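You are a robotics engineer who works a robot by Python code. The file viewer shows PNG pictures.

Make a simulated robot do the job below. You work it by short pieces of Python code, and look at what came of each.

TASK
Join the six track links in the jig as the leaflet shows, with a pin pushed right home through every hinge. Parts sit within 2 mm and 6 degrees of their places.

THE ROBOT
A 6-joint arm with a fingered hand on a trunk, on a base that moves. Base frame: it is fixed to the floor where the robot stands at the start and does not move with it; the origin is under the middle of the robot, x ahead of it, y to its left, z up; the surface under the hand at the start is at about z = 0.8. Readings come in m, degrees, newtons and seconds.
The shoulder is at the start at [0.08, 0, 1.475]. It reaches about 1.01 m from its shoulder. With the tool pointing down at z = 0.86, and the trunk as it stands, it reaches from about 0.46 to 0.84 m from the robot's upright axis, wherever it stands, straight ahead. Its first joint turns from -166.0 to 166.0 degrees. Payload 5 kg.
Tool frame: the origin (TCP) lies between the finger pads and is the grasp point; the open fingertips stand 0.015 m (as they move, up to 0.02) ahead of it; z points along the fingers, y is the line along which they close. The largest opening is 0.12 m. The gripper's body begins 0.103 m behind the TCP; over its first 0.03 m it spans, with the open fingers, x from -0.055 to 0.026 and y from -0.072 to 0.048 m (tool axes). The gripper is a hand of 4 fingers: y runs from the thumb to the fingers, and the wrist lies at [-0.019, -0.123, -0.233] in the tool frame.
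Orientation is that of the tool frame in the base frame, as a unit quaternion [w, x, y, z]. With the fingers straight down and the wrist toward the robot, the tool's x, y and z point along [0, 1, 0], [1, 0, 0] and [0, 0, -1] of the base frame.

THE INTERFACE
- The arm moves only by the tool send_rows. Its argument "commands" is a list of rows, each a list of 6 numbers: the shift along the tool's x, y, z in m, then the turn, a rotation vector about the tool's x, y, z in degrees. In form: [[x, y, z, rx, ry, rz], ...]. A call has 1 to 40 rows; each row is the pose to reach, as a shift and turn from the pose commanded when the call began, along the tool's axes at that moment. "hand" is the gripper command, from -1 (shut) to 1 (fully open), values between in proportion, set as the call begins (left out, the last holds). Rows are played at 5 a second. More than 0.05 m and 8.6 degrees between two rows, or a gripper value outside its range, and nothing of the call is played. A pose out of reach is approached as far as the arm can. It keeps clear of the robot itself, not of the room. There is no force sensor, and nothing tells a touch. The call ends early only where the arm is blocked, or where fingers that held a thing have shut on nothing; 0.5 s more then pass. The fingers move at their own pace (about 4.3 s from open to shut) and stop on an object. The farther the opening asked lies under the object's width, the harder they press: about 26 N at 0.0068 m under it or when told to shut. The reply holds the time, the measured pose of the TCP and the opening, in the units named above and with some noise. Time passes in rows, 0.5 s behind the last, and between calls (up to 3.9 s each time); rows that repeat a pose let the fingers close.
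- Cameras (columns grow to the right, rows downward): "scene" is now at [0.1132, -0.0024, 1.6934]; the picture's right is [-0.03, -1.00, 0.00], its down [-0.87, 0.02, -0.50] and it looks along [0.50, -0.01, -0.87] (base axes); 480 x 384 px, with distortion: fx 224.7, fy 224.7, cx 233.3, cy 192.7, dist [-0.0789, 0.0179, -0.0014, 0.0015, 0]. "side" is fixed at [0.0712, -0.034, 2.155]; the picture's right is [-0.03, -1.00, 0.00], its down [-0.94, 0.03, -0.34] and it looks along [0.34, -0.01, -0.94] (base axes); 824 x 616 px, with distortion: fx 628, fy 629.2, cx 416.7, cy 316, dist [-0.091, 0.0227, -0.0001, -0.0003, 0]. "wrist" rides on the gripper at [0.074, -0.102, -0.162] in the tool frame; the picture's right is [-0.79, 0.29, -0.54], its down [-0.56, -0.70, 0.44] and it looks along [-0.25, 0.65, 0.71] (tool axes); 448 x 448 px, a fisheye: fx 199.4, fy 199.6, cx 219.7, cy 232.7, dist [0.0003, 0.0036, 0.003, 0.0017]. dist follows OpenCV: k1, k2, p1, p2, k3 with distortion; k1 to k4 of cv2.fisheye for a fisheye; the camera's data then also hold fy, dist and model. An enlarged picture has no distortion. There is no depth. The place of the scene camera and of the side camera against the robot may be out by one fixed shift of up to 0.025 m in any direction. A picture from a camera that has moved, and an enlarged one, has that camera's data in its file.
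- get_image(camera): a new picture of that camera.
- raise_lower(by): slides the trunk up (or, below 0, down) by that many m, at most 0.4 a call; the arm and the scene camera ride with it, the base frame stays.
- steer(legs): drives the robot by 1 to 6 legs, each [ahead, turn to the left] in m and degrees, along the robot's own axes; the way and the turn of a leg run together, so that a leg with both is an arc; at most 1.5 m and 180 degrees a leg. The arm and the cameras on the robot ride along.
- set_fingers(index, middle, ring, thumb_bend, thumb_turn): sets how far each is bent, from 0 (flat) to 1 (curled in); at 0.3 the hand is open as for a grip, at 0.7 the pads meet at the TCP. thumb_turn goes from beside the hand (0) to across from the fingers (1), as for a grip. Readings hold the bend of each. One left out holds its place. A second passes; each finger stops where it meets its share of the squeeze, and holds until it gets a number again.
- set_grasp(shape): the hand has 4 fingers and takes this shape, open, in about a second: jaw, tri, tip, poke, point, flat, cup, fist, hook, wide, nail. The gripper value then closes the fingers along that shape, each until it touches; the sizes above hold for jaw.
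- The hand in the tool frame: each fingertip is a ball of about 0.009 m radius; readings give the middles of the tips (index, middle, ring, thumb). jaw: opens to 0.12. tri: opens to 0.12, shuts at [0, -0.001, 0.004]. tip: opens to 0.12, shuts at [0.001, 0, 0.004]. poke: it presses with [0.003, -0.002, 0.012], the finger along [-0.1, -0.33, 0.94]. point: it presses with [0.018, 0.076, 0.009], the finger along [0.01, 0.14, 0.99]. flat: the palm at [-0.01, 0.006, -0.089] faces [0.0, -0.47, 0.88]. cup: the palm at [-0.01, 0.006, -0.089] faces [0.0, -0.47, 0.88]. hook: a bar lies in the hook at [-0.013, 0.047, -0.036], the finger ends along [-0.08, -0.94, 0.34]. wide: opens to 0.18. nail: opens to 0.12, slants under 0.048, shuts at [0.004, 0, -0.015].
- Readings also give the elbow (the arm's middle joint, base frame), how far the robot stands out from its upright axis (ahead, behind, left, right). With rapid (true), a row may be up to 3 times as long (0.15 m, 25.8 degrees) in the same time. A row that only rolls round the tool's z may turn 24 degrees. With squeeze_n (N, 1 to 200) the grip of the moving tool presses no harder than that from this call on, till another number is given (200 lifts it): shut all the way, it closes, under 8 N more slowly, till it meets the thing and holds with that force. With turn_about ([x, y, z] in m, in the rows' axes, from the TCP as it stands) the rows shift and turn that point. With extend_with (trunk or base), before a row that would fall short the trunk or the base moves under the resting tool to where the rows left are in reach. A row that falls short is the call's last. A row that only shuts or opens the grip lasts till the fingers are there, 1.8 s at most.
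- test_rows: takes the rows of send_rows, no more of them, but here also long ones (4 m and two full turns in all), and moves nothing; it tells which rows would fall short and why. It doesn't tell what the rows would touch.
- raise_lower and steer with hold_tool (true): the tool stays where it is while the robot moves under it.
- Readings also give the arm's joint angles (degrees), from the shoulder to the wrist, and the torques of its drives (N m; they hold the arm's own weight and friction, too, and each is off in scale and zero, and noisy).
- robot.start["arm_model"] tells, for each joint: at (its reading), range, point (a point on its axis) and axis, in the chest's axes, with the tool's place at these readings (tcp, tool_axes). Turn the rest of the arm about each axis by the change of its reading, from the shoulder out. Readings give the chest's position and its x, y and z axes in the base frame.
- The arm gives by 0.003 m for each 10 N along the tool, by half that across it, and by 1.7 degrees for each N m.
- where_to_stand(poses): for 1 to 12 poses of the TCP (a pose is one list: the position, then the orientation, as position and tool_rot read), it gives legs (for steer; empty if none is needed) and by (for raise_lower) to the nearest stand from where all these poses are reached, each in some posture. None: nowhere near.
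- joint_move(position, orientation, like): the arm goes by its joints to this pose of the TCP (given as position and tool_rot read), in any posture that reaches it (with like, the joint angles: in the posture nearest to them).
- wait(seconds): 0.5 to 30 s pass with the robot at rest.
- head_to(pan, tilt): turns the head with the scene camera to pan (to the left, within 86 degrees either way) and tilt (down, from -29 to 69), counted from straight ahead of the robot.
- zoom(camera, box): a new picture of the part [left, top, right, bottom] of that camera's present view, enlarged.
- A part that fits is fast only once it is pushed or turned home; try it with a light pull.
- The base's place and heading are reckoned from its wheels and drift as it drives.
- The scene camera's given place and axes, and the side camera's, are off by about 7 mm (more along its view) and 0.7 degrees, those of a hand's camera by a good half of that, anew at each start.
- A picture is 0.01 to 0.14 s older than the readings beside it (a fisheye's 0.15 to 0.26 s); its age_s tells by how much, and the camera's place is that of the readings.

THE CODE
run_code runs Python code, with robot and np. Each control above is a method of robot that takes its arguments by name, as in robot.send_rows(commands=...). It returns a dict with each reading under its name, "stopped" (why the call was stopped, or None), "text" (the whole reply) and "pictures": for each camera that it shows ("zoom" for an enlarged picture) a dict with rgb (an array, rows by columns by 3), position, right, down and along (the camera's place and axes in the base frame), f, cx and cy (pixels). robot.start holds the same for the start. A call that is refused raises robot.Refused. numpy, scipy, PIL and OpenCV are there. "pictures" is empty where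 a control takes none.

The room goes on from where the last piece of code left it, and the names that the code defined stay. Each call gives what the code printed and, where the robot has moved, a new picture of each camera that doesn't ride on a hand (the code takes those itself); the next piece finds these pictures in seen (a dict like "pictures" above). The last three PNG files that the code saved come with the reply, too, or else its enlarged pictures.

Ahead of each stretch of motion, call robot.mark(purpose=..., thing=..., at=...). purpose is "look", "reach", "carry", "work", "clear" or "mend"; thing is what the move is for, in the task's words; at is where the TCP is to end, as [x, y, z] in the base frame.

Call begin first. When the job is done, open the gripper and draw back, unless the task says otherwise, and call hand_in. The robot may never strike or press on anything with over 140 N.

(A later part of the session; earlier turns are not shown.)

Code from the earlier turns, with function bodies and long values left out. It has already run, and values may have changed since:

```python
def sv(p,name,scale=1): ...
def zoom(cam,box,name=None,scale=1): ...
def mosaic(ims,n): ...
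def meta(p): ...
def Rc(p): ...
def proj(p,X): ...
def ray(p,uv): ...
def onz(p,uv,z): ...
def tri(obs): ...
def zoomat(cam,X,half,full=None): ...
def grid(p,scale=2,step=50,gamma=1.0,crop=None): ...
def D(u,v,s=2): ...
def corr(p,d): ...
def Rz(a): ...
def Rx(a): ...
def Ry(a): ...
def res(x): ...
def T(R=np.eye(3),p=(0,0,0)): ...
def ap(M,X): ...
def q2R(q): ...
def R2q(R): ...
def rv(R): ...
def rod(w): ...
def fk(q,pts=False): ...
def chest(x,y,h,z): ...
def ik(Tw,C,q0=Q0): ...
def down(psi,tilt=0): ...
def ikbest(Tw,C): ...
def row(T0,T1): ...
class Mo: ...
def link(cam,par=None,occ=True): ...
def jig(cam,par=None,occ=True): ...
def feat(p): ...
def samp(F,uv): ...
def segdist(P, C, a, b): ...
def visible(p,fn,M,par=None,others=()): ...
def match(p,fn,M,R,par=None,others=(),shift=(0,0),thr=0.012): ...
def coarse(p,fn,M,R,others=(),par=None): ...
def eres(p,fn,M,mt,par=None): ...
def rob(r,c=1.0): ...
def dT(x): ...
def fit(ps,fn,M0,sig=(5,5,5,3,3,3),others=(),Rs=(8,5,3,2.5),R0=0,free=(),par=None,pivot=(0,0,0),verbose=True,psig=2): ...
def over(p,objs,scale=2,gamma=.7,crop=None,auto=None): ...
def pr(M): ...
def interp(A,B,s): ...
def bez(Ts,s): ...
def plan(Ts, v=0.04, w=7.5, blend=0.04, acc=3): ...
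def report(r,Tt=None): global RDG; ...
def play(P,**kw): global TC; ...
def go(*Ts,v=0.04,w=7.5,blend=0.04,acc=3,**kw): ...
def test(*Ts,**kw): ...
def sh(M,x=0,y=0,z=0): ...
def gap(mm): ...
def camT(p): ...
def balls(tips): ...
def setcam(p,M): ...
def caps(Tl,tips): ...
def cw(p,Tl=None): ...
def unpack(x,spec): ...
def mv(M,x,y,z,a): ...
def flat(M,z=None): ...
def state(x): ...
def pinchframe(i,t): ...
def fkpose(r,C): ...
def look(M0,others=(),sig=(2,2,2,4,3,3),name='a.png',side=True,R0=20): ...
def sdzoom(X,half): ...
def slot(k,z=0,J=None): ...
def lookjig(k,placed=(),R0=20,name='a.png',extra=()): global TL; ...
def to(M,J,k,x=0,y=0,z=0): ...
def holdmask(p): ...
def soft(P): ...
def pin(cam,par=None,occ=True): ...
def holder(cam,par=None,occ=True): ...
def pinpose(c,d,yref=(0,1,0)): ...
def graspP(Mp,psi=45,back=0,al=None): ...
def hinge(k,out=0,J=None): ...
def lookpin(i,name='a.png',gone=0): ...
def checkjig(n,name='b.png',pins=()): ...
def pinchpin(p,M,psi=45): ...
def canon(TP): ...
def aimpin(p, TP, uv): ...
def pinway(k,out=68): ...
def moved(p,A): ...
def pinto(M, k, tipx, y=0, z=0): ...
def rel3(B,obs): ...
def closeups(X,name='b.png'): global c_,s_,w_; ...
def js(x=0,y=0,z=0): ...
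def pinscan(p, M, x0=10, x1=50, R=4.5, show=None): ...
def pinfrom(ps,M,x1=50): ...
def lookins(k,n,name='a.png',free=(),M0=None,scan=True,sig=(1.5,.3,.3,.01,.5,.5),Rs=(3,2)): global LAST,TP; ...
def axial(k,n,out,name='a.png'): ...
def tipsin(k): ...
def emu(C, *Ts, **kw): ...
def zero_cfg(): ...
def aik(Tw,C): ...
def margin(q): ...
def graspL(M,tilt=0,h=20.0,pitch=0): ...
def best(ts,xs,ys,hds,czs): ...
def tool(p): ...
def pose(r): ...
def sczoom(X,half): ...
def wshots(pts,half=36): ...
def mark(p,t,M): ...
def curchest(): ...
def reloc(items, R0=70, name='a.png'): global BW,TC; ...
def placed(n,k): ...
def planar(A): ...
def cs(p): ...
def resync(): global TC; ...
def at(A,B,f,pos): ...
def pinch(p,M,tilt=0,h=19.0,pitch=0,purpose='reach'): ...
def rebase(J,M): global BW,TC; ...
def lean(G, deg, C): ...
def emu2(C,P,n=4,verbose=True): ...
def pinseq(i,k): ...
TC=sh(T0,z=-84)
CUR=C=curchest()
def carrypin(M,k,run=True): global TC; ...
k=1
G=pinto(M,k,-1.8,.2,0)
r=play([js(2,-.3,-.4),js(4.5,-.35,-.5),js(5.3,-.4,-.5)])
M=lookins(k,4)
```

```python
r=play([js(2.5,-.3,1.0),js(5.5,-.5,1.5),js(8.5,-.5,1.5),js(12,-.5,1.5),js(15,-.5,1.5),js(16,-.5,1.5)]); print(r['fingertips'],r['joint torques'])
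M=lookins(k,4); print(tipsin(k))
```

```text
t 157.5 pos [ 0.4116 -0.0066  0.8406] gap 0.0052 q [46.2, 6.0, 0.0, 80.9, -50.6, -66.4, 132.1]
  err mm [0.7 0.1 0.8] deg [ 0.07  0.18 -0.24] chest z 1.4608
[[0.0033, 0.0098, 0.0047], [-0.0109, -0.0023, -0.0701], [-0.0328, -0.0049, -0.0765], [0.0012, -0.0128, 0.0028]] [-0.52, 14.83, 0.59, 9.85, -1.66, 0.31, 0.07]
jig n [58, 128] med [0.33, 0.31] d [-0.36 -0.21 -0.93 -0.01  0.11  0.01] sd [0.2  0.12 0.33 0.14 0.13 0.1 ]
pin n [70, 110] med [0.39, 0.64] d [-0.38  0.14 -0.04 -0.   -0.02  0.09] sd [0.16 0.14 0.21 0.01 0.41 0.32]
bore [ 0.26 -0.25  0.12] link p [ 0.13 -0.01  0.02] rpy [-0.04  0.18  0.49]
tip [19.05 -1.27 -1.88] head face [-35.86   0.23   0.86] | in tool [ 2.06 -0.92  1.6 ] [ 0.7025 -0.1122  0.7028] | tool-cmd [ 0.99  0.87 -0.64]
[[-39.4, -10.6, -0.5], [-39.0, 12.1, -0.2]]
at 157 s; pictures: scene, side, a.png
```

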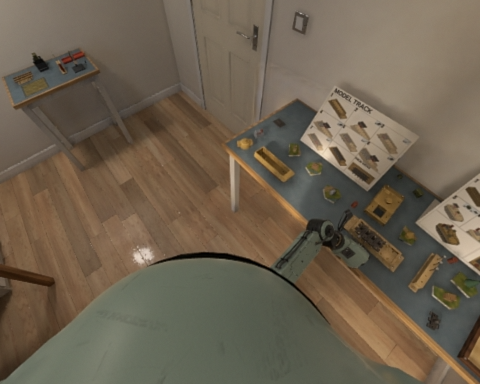

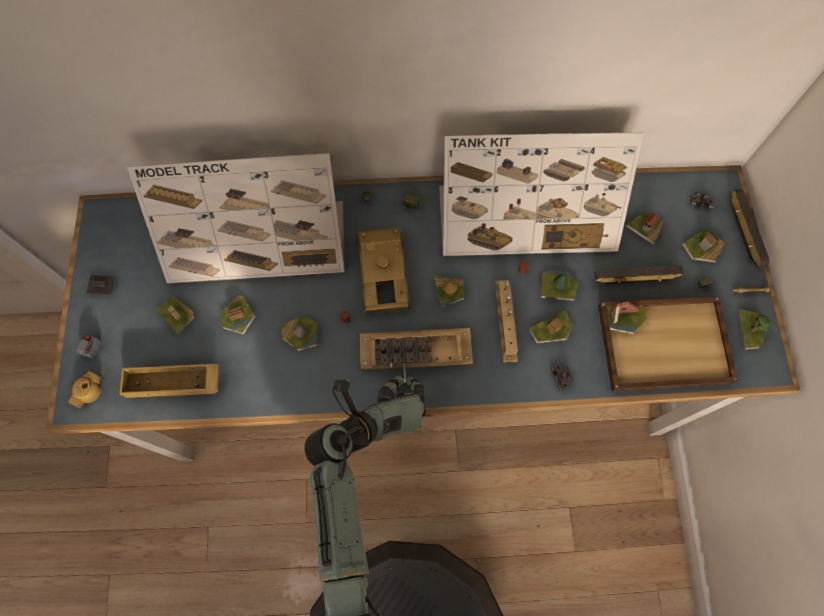

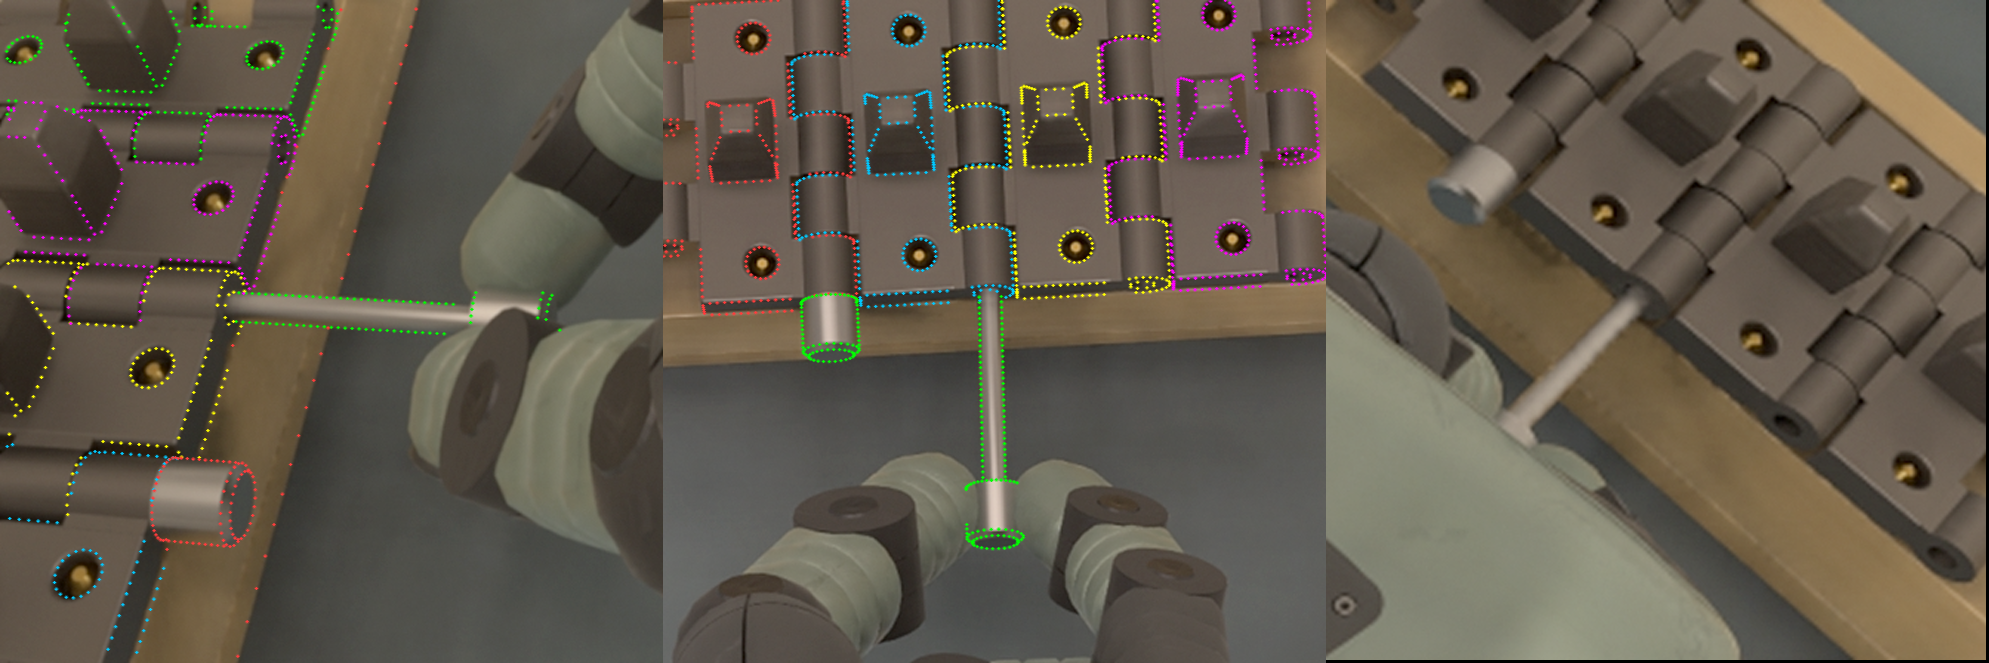

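```python
r=play([js(x,-.2,-.2) for x in (3,7,11,15,19,21,21.5)]); print(r['fingertips'],r['joint torques'])
M=axial(k,4,14.4); print(tipsin(k))
```

```text
t 159.0 pos [ 0.433  -0.0053  0.8386] gap 0.0053 q [46.5, 9.3, 0.0, 76.7, -50.9, -65.6, 132.8]
  err mm [ 0.6  0.4 -1. ] deg [ 0.07  0.18 -0.24] chest z 1.4608
[[0.0025, 0.0114, 0.0049], [-0.0109, -0.0023, -0.0701], [-0.0328, -0.0049, -0.0765], [0.0007, -0.0119, 0.0032]] [-0.8, 16.32, 0.8, 9.98, -1.53, 0.27, 0.02]
jig n [44, 103] med [0.3, 0.3] d [ 0.04 -0.68 -0.34 -0.    0.06  0.04] sd [0.18 0.12 0.33 0.14 0.14 0.1 ]
pin n [25, 71] med [0.12, 0.42] d [ 0.5   0.18 -0.03  0.    0.    0.04] sd [0.16 0.14 0.23 0.01 0.29 0.29]
bore [ 0.2  -0.18  0.17] link p [ 0.17 -0.18  0.02] rpy [-0.08  0.27  0.02]
tip [41.1   0.22 -0.03] head face [-13.9    0.18  -0.03] | in tool [ 2.06 -0.92  1.6 ] [ 0.7025 -0.1122  0.7028] | tool-cmd [ 0.51  1.29 -0.76]
[[-19.1, -11.9, -1.6], [-18.2, 11.5, -1.2]]
at 159 s; pictures: scene, side, a.png
```

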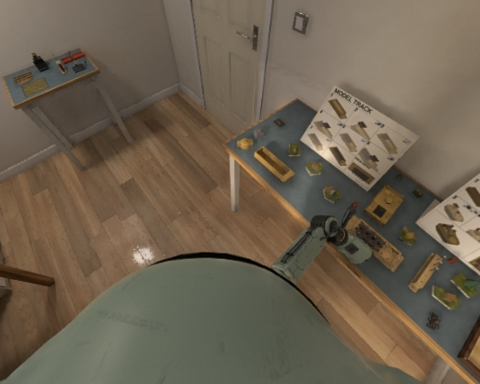

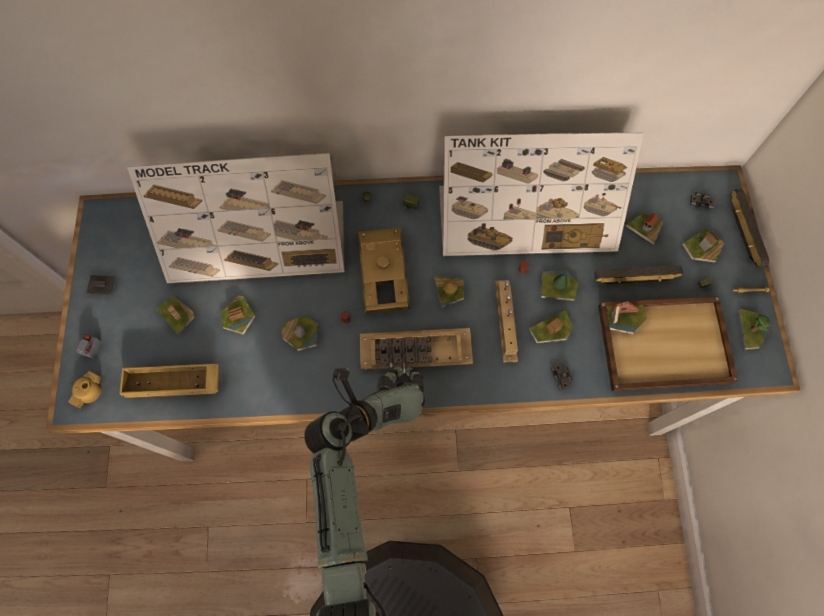

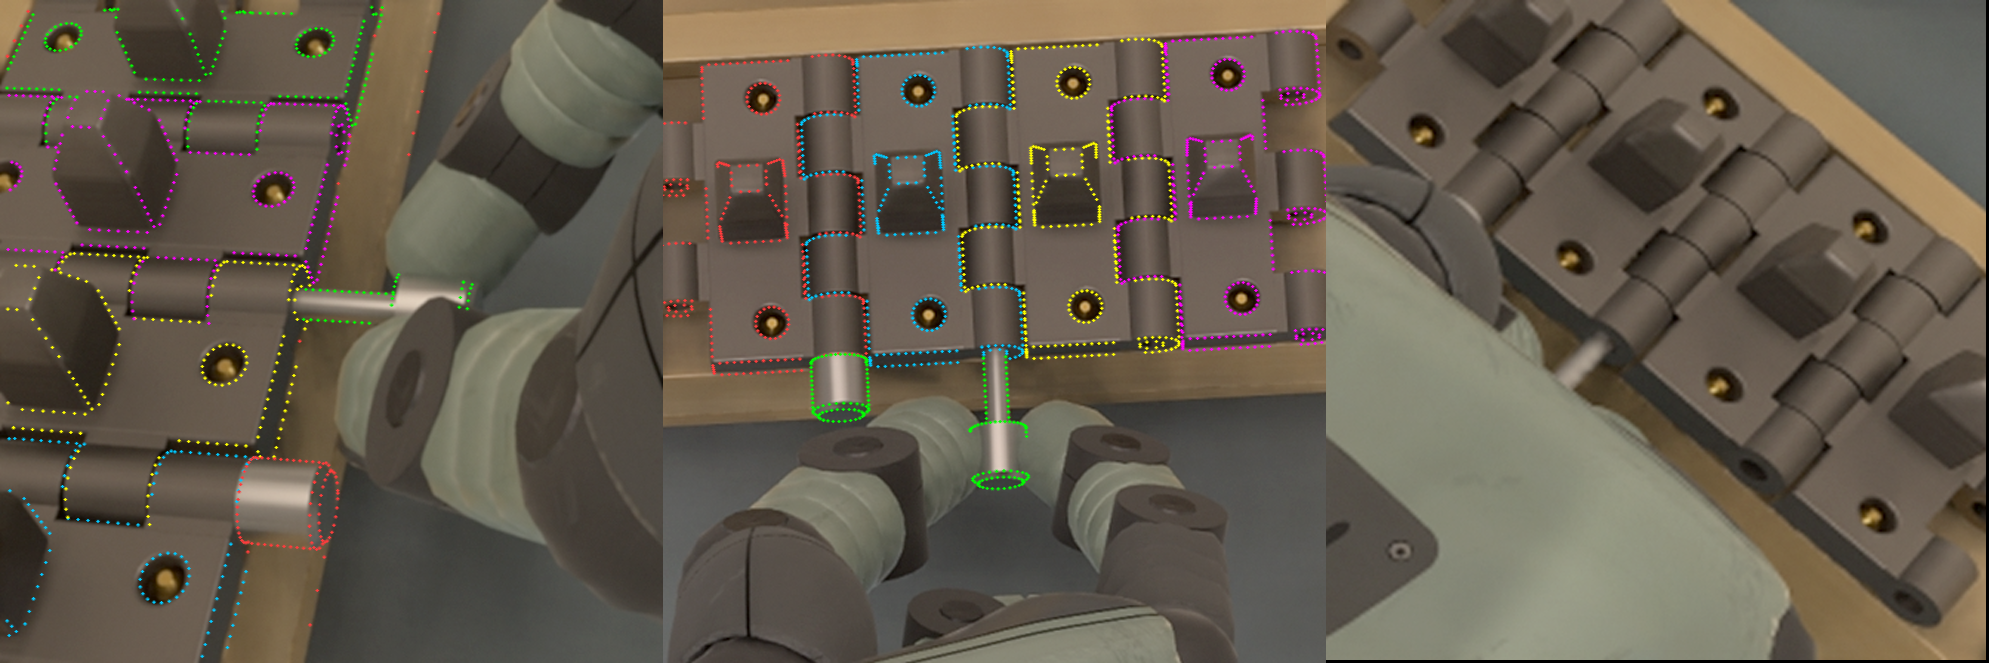

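```python
r=play([TC],hand=gap(17)); print(r['fingertips'])
go(js(-18,0,1),v=.012,acc=1)
r=play([TC],hand=-1); print(r['fingertips'],r['joint torques'])
M=axial(k,4,13.9,name='b.png'); print(tipsin(k))
```

```text
t 160.5 pos [ 0.4325 -0.0056  0.8386] gap 0.0179 q [46.5, 9.2, 0.0, 76.7, -50.9, -65.6, 132.7]
  err mm [ 0.1  0.1 -1. ] deg [ 0.07  0.18 -0.24] chest z 1.4608
[[0.0028, 0.0159, 0.0049], [-0.0109, -0.0023, -0.0701], [-0.0328, -0.0049, -0.0765], [0.0001, -0.0177, 0.0032]]
t 161.4 pos [ 0.4146 -0.0055  0.8416] gap 0.0176 q [46.2, 6.6, 0.0, 80.4, -50.6, -66.4, 132.1]
  err mm [0.2 1.2 1. ] deg [ 0.07  0.18 -0.24] chest z 1.4608
t 162.7 pos [ 0.4147 -0.0057  0.8416] gap 0.0000 q [46.2, 6.6, 0.0, 80.4, -50.6, -66.4, 132.1]
  err mm [0.3 1.  1. ] deg [ 0.07  0.18 -0.24] chest z 1.4608
[[0.0029, 0.0076, 0.0047], [-0.0103, -0.004, -0.0582], [-0.0332, -0.0099, -0.067], [0.0003, -0.0065, 0.0031]] [-0.72, 14.24, 1.33, 10.62, -1.53, 0.26, -0.03]
jig n [67, 128] med [0.28, 0.34] d [-1.09 -1.39  0.93 -0.01  0.08  0.06] sd [0.19 0.12 0.31 0.13 0.13 0.1 ]
pin n [93, 105] med [0.45, 0.31] d [-0.2   0.55 -0.32 -0.   -0.   -0.01] sd [0.11 0.09 0.19 0.01 0.29 0.27]
bore [0.06 0.23 0.14] link p [0.13 0.06 0.07] rpy [-0.09  0.1  -0.33]
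tip [40.9   0.53 -0.31] head face [-14.1    0.55  -0.32] | in tool [ 2.06 -0.92  1.6 ] [ 0.7025 -0.1122  0.7028] | tool-cmd [ 1.54  1.28 -0.09]
[[-35.3, -8.2, 0.6], [-36.3, 6.2, 0.2]]
at 163 s; pictures: scene, side, b.png
```

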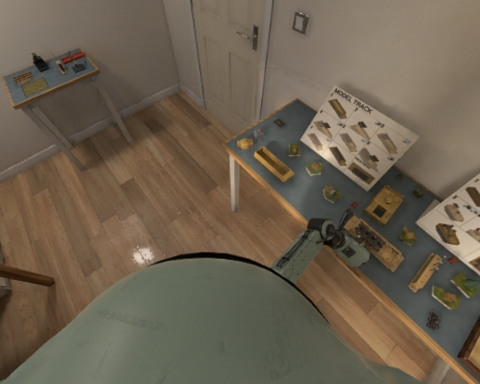

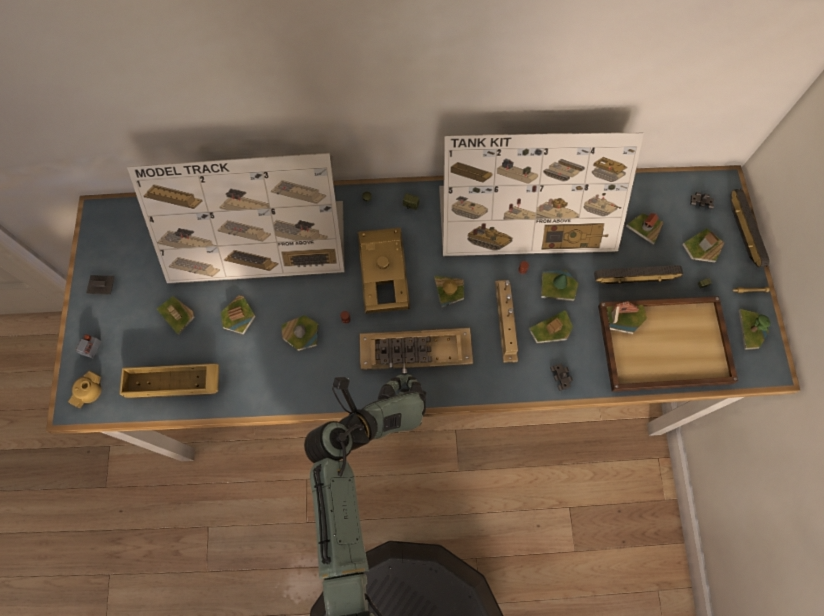

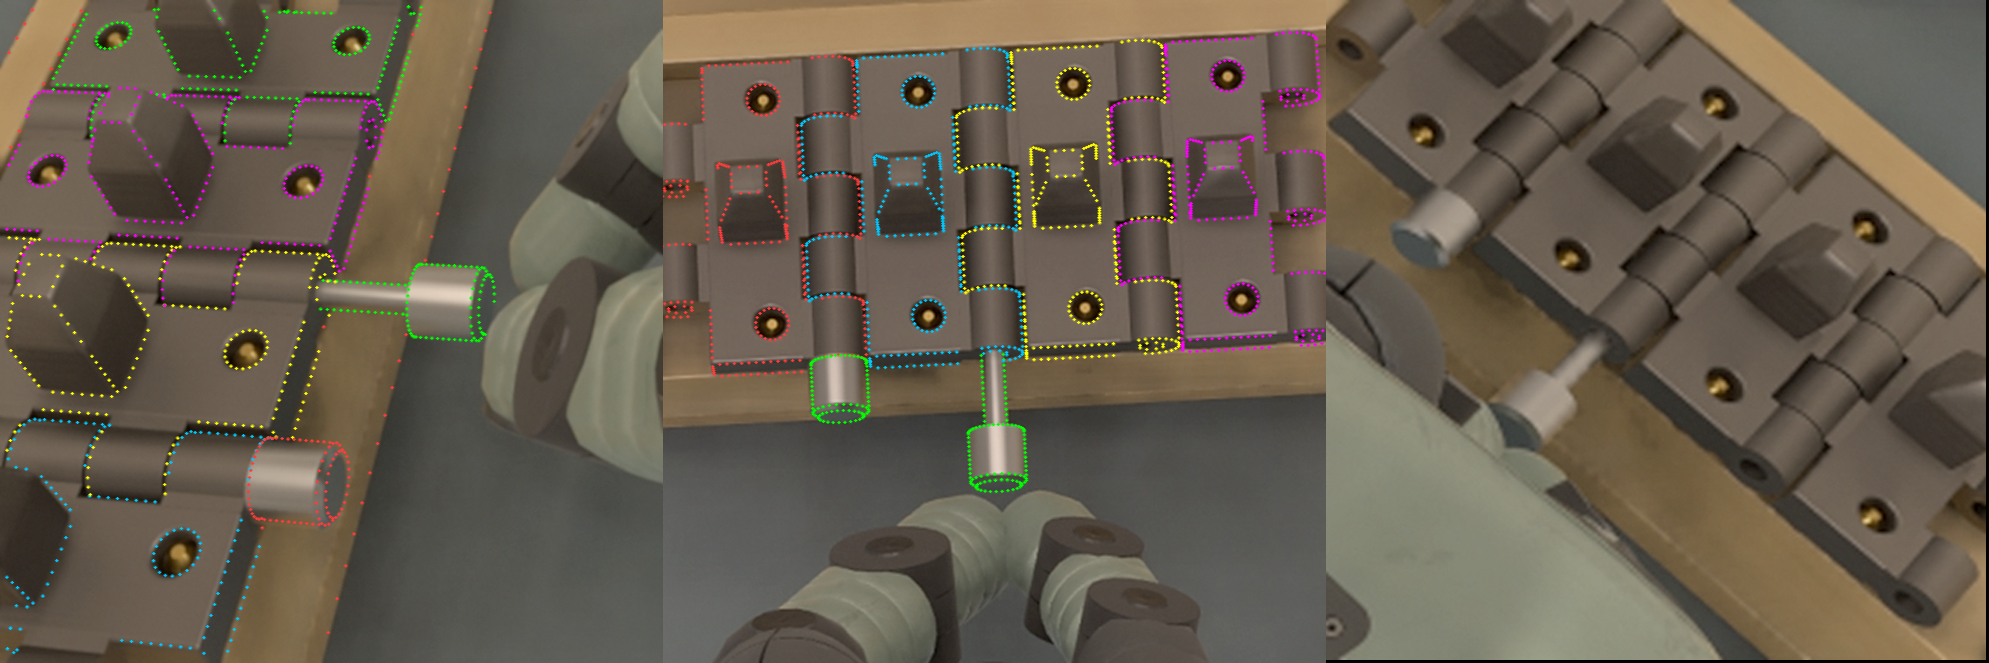

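```python
r=play([js(x,1.0,0) for x in (3.5,8,12,15.5,18.5,21,23,24.5,24.7)]); print(r['fingertips'],r['joint torques'])
M=axial(k,4,0.5); print(tipsin(k)); closeups(hinge(k,-5)[:3,3])
```

```text
t 165.0 pos [ 0.4357 -0.0052  0.8406] gap 0.0000 q [46.5, 9.9, 0.0, 76.0, -50.9, -65.8, 132.7]
  err mm [-3.4 -0.7  0. ] deg [ 0.15  0.43 -0.08] chest z 1.4603
[[0.0034, 0.008, 0.006], [-0.0103, -0.0033, -0.0626], [-0.0327, -0.0079, -0.0723], [-0.0012, -0.0072, 0.0025]] [-1.24, 20.66, 1.24, 11.34, -1.59, 1.74, 0.1]
jig n [49, 101] med [0.19, 0.24] d [-1.1  -0.71 -0.45 -0.04  0.06  0.15] sd [0.17 0.12 0.32 0.14 0.14 0.09]
pin n [36, 54] med [0.29, 0.32] d [ 0.54  0.22 -0.27  0.    0.01  0.02] sd [0.11 0.13 0.23 0.01 0.3  0.3 ]
bore [0.06 0.27 0.12] link p [0.14 0.07 0.03] rpy [-0.08  0.15 -0.39]
tip [55.04  0.24 -0.28] head face [ 0.04  0.23 -0.27] | in tool [ 2.06 -0.92  1.6 ] [ 0.7025 -0.1122  0.7028] | tool-cmd [-3.41  0.25 -1.16]
[[-14.5, -8.7, -1.1], [-18.0, 7.2, -1.4]]
at 165 s; pictures: scene, side, a.png, b.png
```

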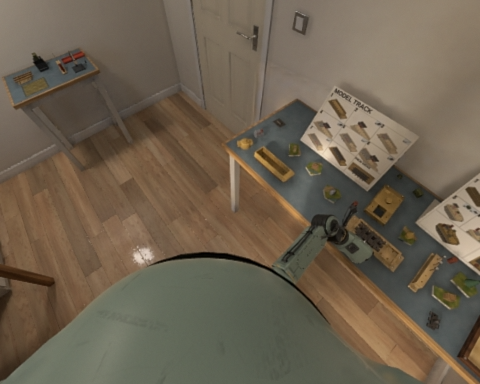

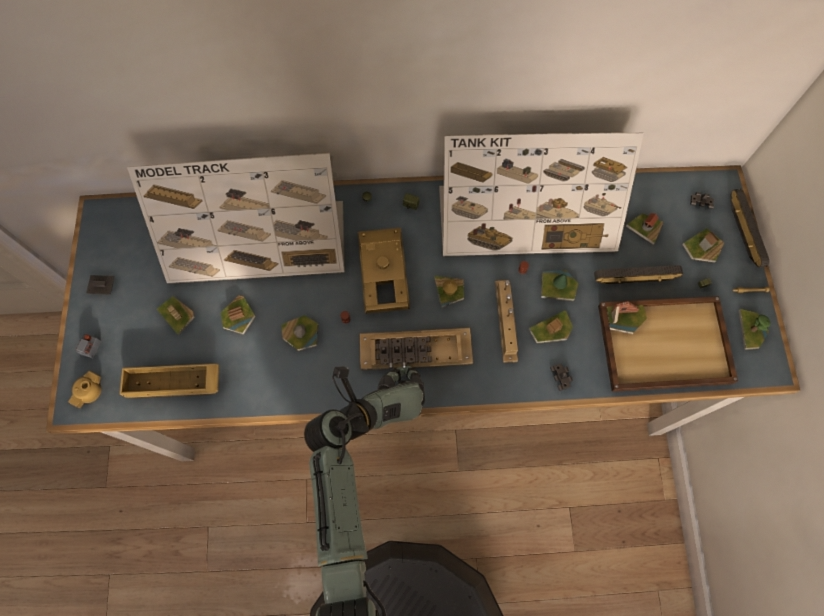

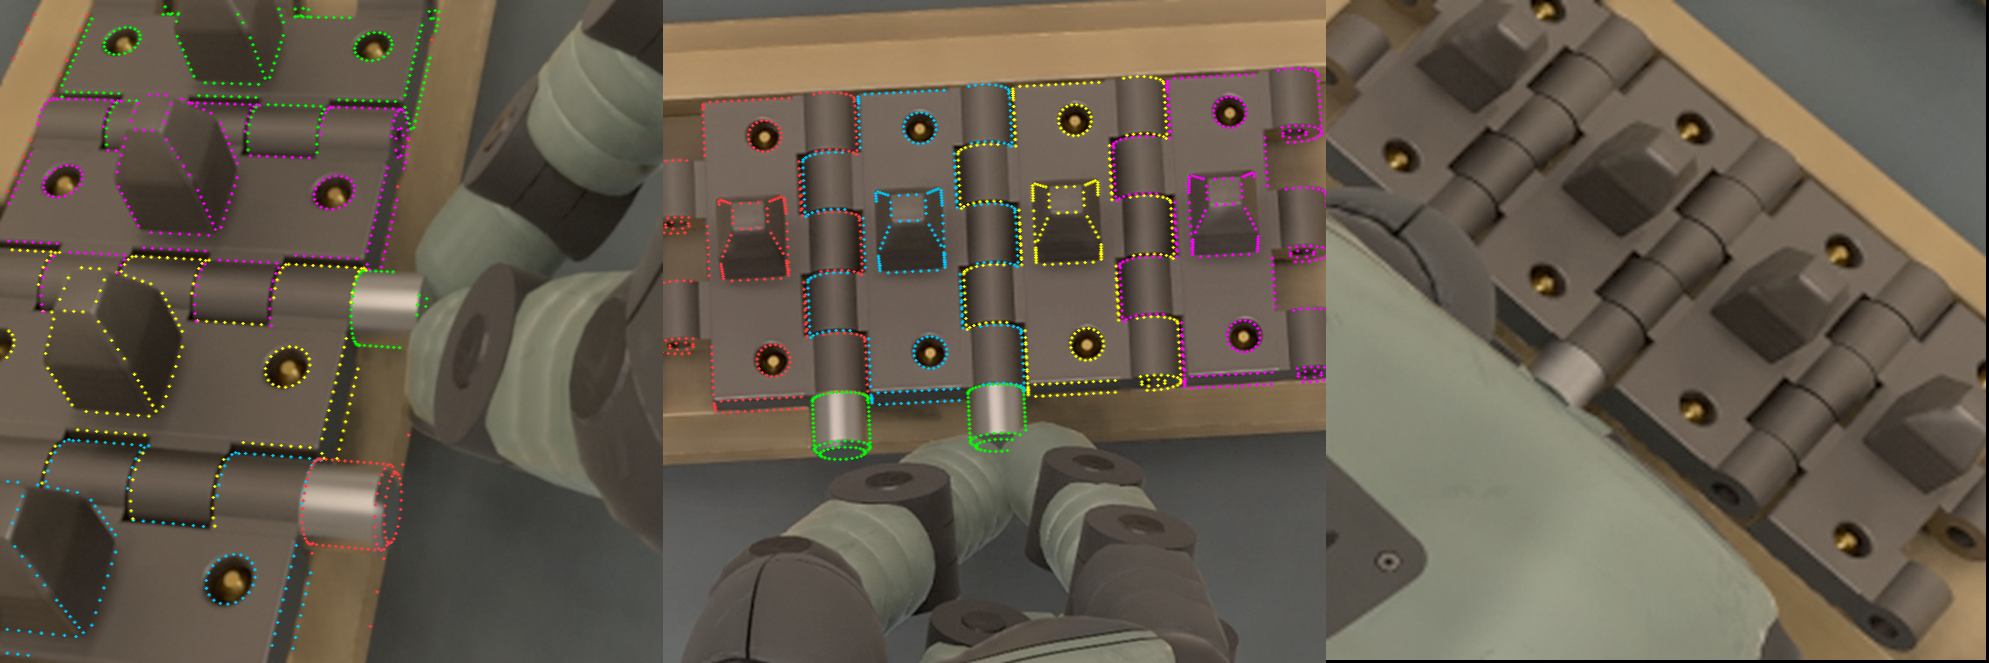

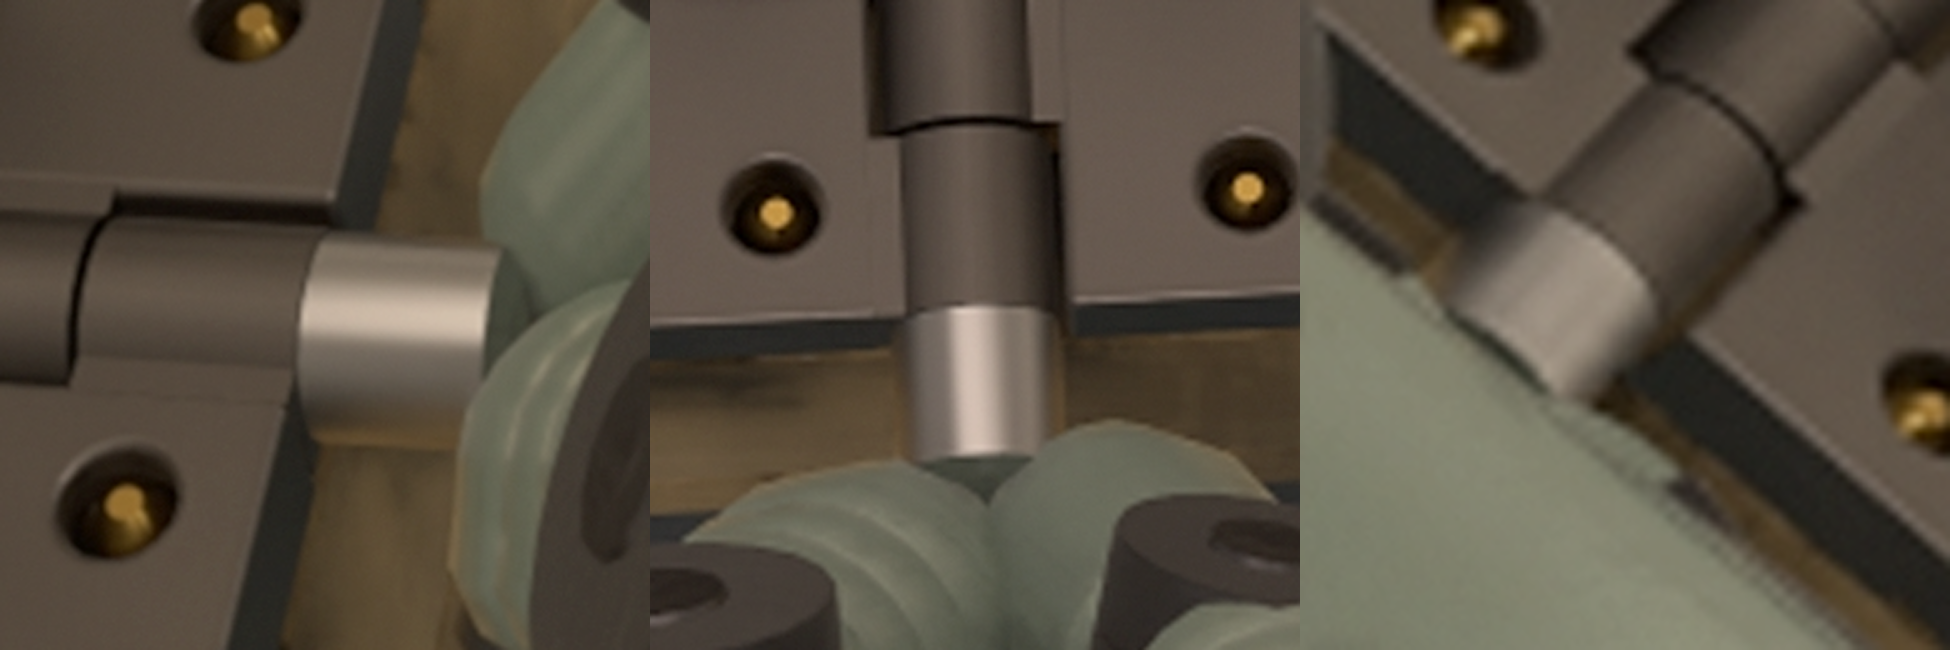

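```python
mark('work','pin',js(4))
r=play([js(-3.5,-.3,.3),js(-6,-.3,.5)]); 
r=play([TC],hand=gap(14)); print(r['fingertips'],r['joint torques'])
M=axial(k,4,0.2); print(tipsin(k)); closeups(hinge(k,0)[:3,3])
```

```text
t 165.7 pos [ 0.4317 -0.0038  0.8423] gap 0.0000 q [46.4, 9.3, 0.0, 77.0, -50.8, -65.9, 132.5]
  err mm [-1.4  1.2  1.2] deg [-0.01  0.19 -0.02] chest z 1.4611
t 167.0 pos [ 0.4316 -0.0041  0.8422] gap 0.0143 q [46.4, 9.3, 0.0, 77.0, -50.8, -65.9, 132.5]
  err mm [-1.5  0.9  1.1] deg [-0.01  0.19 -0.02] chest z 1.4611
[[0.0019, 0.0159, 0.0054], [-0.011, -0.0044, -0.0544], [-0.033, -0.0094, -0.0659], [0.0, -0.0172, 0.0032]] [-1.01, 16.18, 0.82, 11.06, -1.27, 0.64, -0.02]
jig n [56, 105] med [0.27, 0.29] d [-0.89 -1.38 -0.18 -0.    0.06  0.07] sd [0.17 0.12 0.32 0.14 0.14 0.1 ]
pin n [63, 64] med [0.7, 0.48] d [ 0.43  0.68 -0.33  0.    0.01 -0.02] sd [0.15 0.12 0.23 0.01 0.3  0.3 ]
bore [0.12 0.51 0.11] link p [ 0.18  0.36 -0.01] rpy [-0.1   0.19 -0.28]
tip [55.23  0.66 -0.34] head face [ 0.23  0.68 -0.33] | in tool [ 2.06 -0.92  1.6 ] [ 0.7025 -0.1122  0.7028] | tool-cmd [ 1.03  1.16 -0.4 ]
[[-18.6, -15.8, -0.5], [-16.7, 17.4, 0.3]]
at 167 s; pictures: scene, side, a.png, b.png
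```

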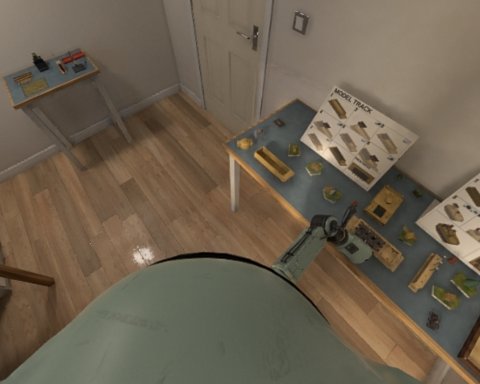

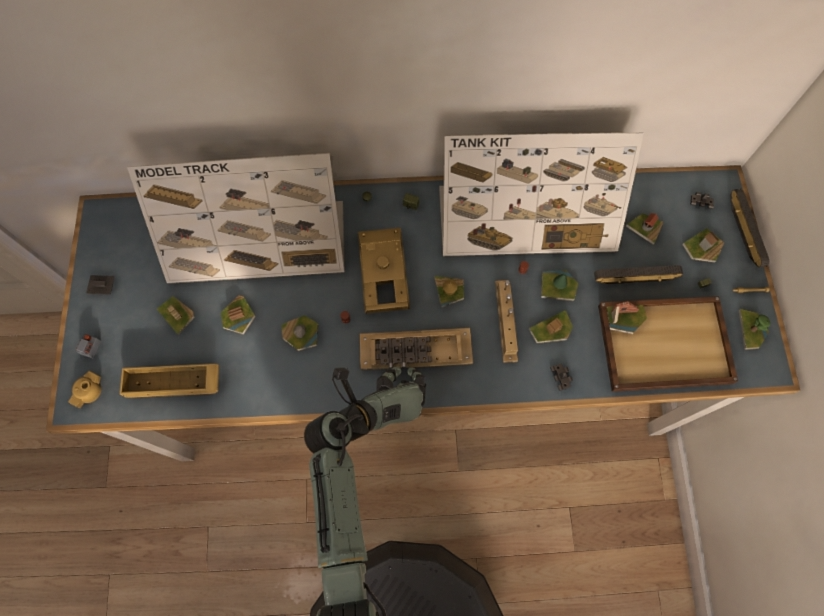

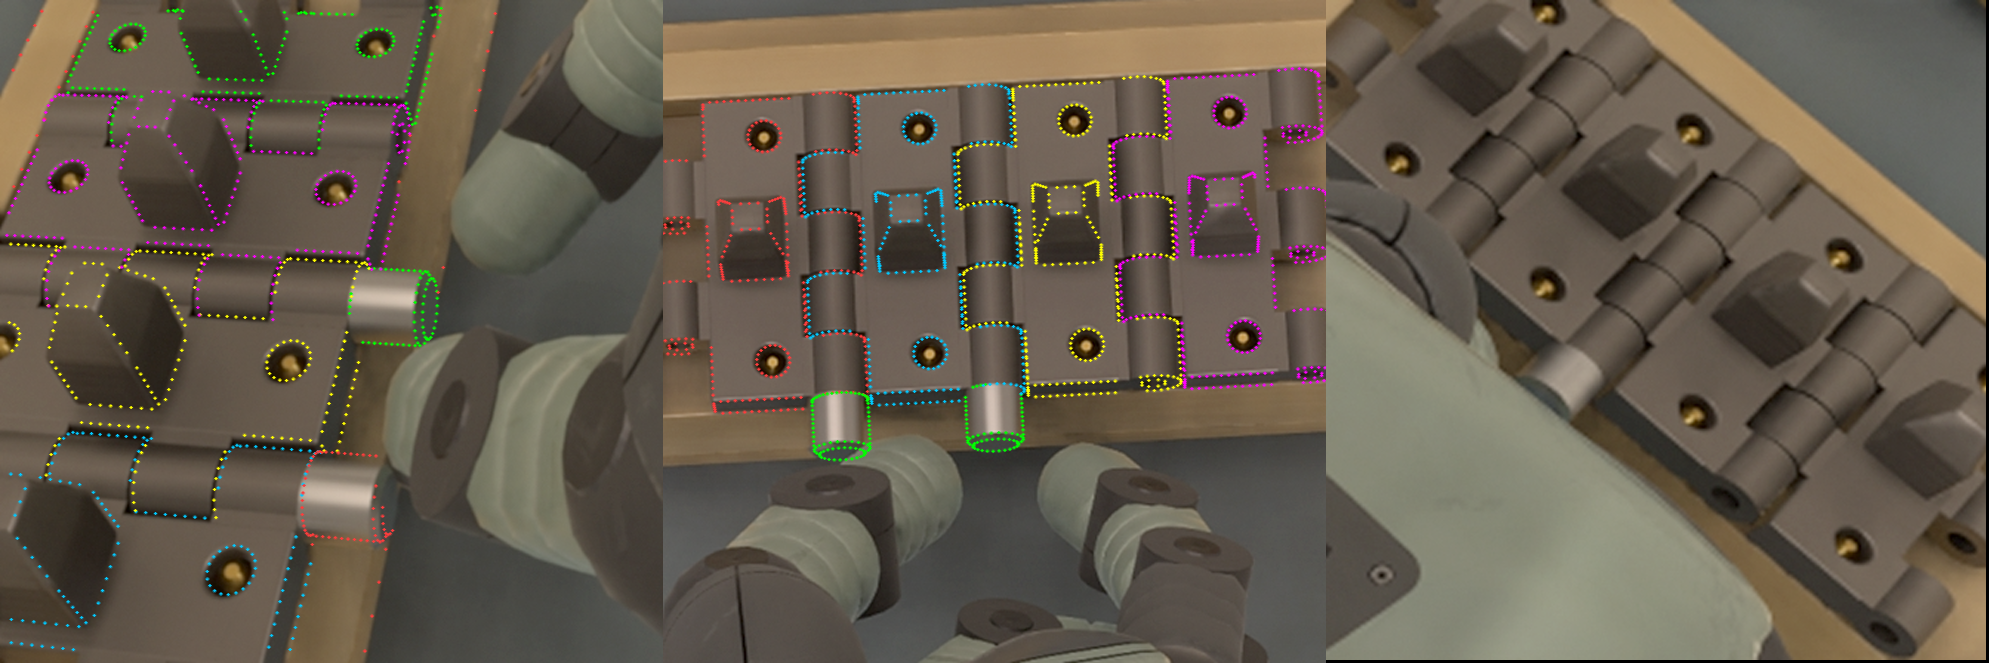

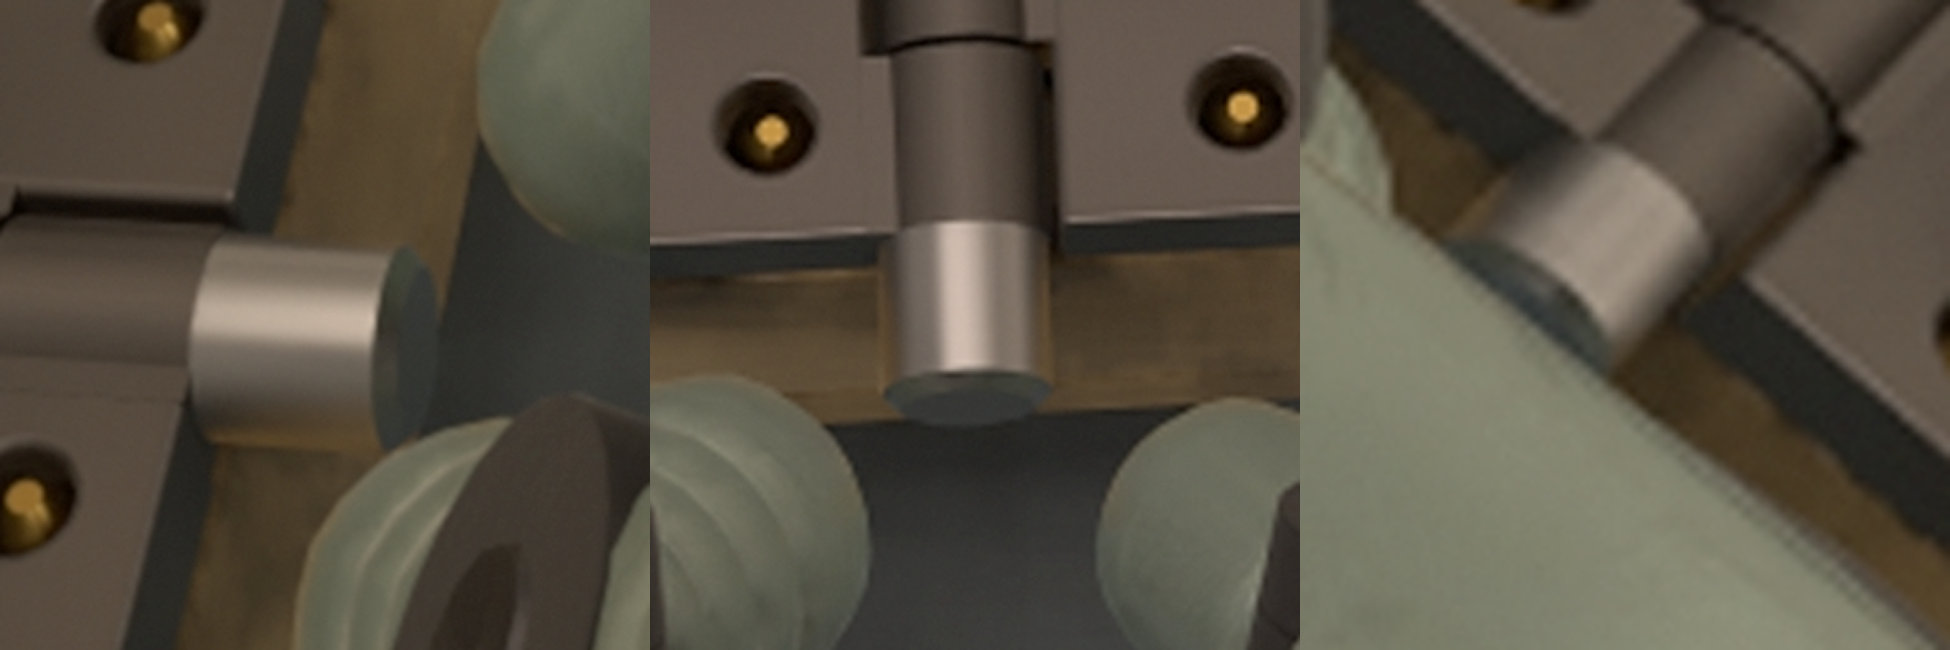

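```python
r=play([js(1.5,-3.3,0),js(5,-4.0,0),js(7.3,-4.0,0),js(7.6,-4.0,0)]); print(r['fingertips'],r['joint torques'])
r=play([js(0,1.5,0),js(0,3,0)],hand=-1,squeeze_n=4); print(r['fingertips'],r['joint torques'])
M=axial(k,4,0.2); print(tipsin(k)); closeups(hinge(k,0)[:3,3])
```

```text
t 168.2 pos [ 0.44   -0.0087  0.8424] gap 0.0133 q [47.0, 10.3, 0.0, 75.7, -50.7, -65.2, 132.2]
  err mm [-0.9 -0.1  1.3] deg [-0.01  0.19 -0.02] chest z 1.4603
[[0.0019, 0.0159, 0.0054], [-0.011, -0.0044, -0.0544], [-0.033, -0.0094, -0.0659], [-0.0002, -0.0176, 0.0043]] [-1.18, 17.88, 0.57, 10.86, -1.26, 0.96, 0.1]
t 169.3 pos [ 0.4408 -0.0051  0.841 ] gap 0.0037 q [46.7, 10.4, 0.0, 75.5, -50.8, -65.4, 132.6]
  err mm [ 0.1  0.5 -0.1] deg [-0.01  0.19 -0.02] chest z 1.4602
[[0.003, 0.0094, 0.0059], [-0.011, -0.0041, -0.056], [-0.033, -0.0094, -0.0659], [-0.0005, -0.0148, 0.0027]] [-1.3, 16.74, 1.04, 10.86, -1.27, 0.86, 0.06]
jig n [28, 76] med [0.12, 0.13] d [-0.7  -0.01 -0.08 -0.    0.02  0.04] sd [0.2  0.12 0.36 0.14 0.15 0.1 ]
pin n [16, 49] med [0.22, 0.61] d [ 0.51  0.12 -0.03 -0.    0.    0.  ] sd [0.14 0.23 0.29 0.01 0.3  0.3 ]
bore [0.11 0.29 0.36] link p [0.06 0.32 0.16] rpy [-0.08  0.37  0.08]
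tip [55.31  0.12 -0.03] head face [ 0.31  0.12 -0.03] | in tool [ 2.06 -0.92  1.6 ] [ 0.7025 -0.1122  0.7028] | tool-cmd [-0.02 -0.   -0.29]
[[-10.0, -11.7, 0.0], [-11.3, 13.0, 0.4]]
at 169 s; pictures: scene, side, a.png, b.png
```

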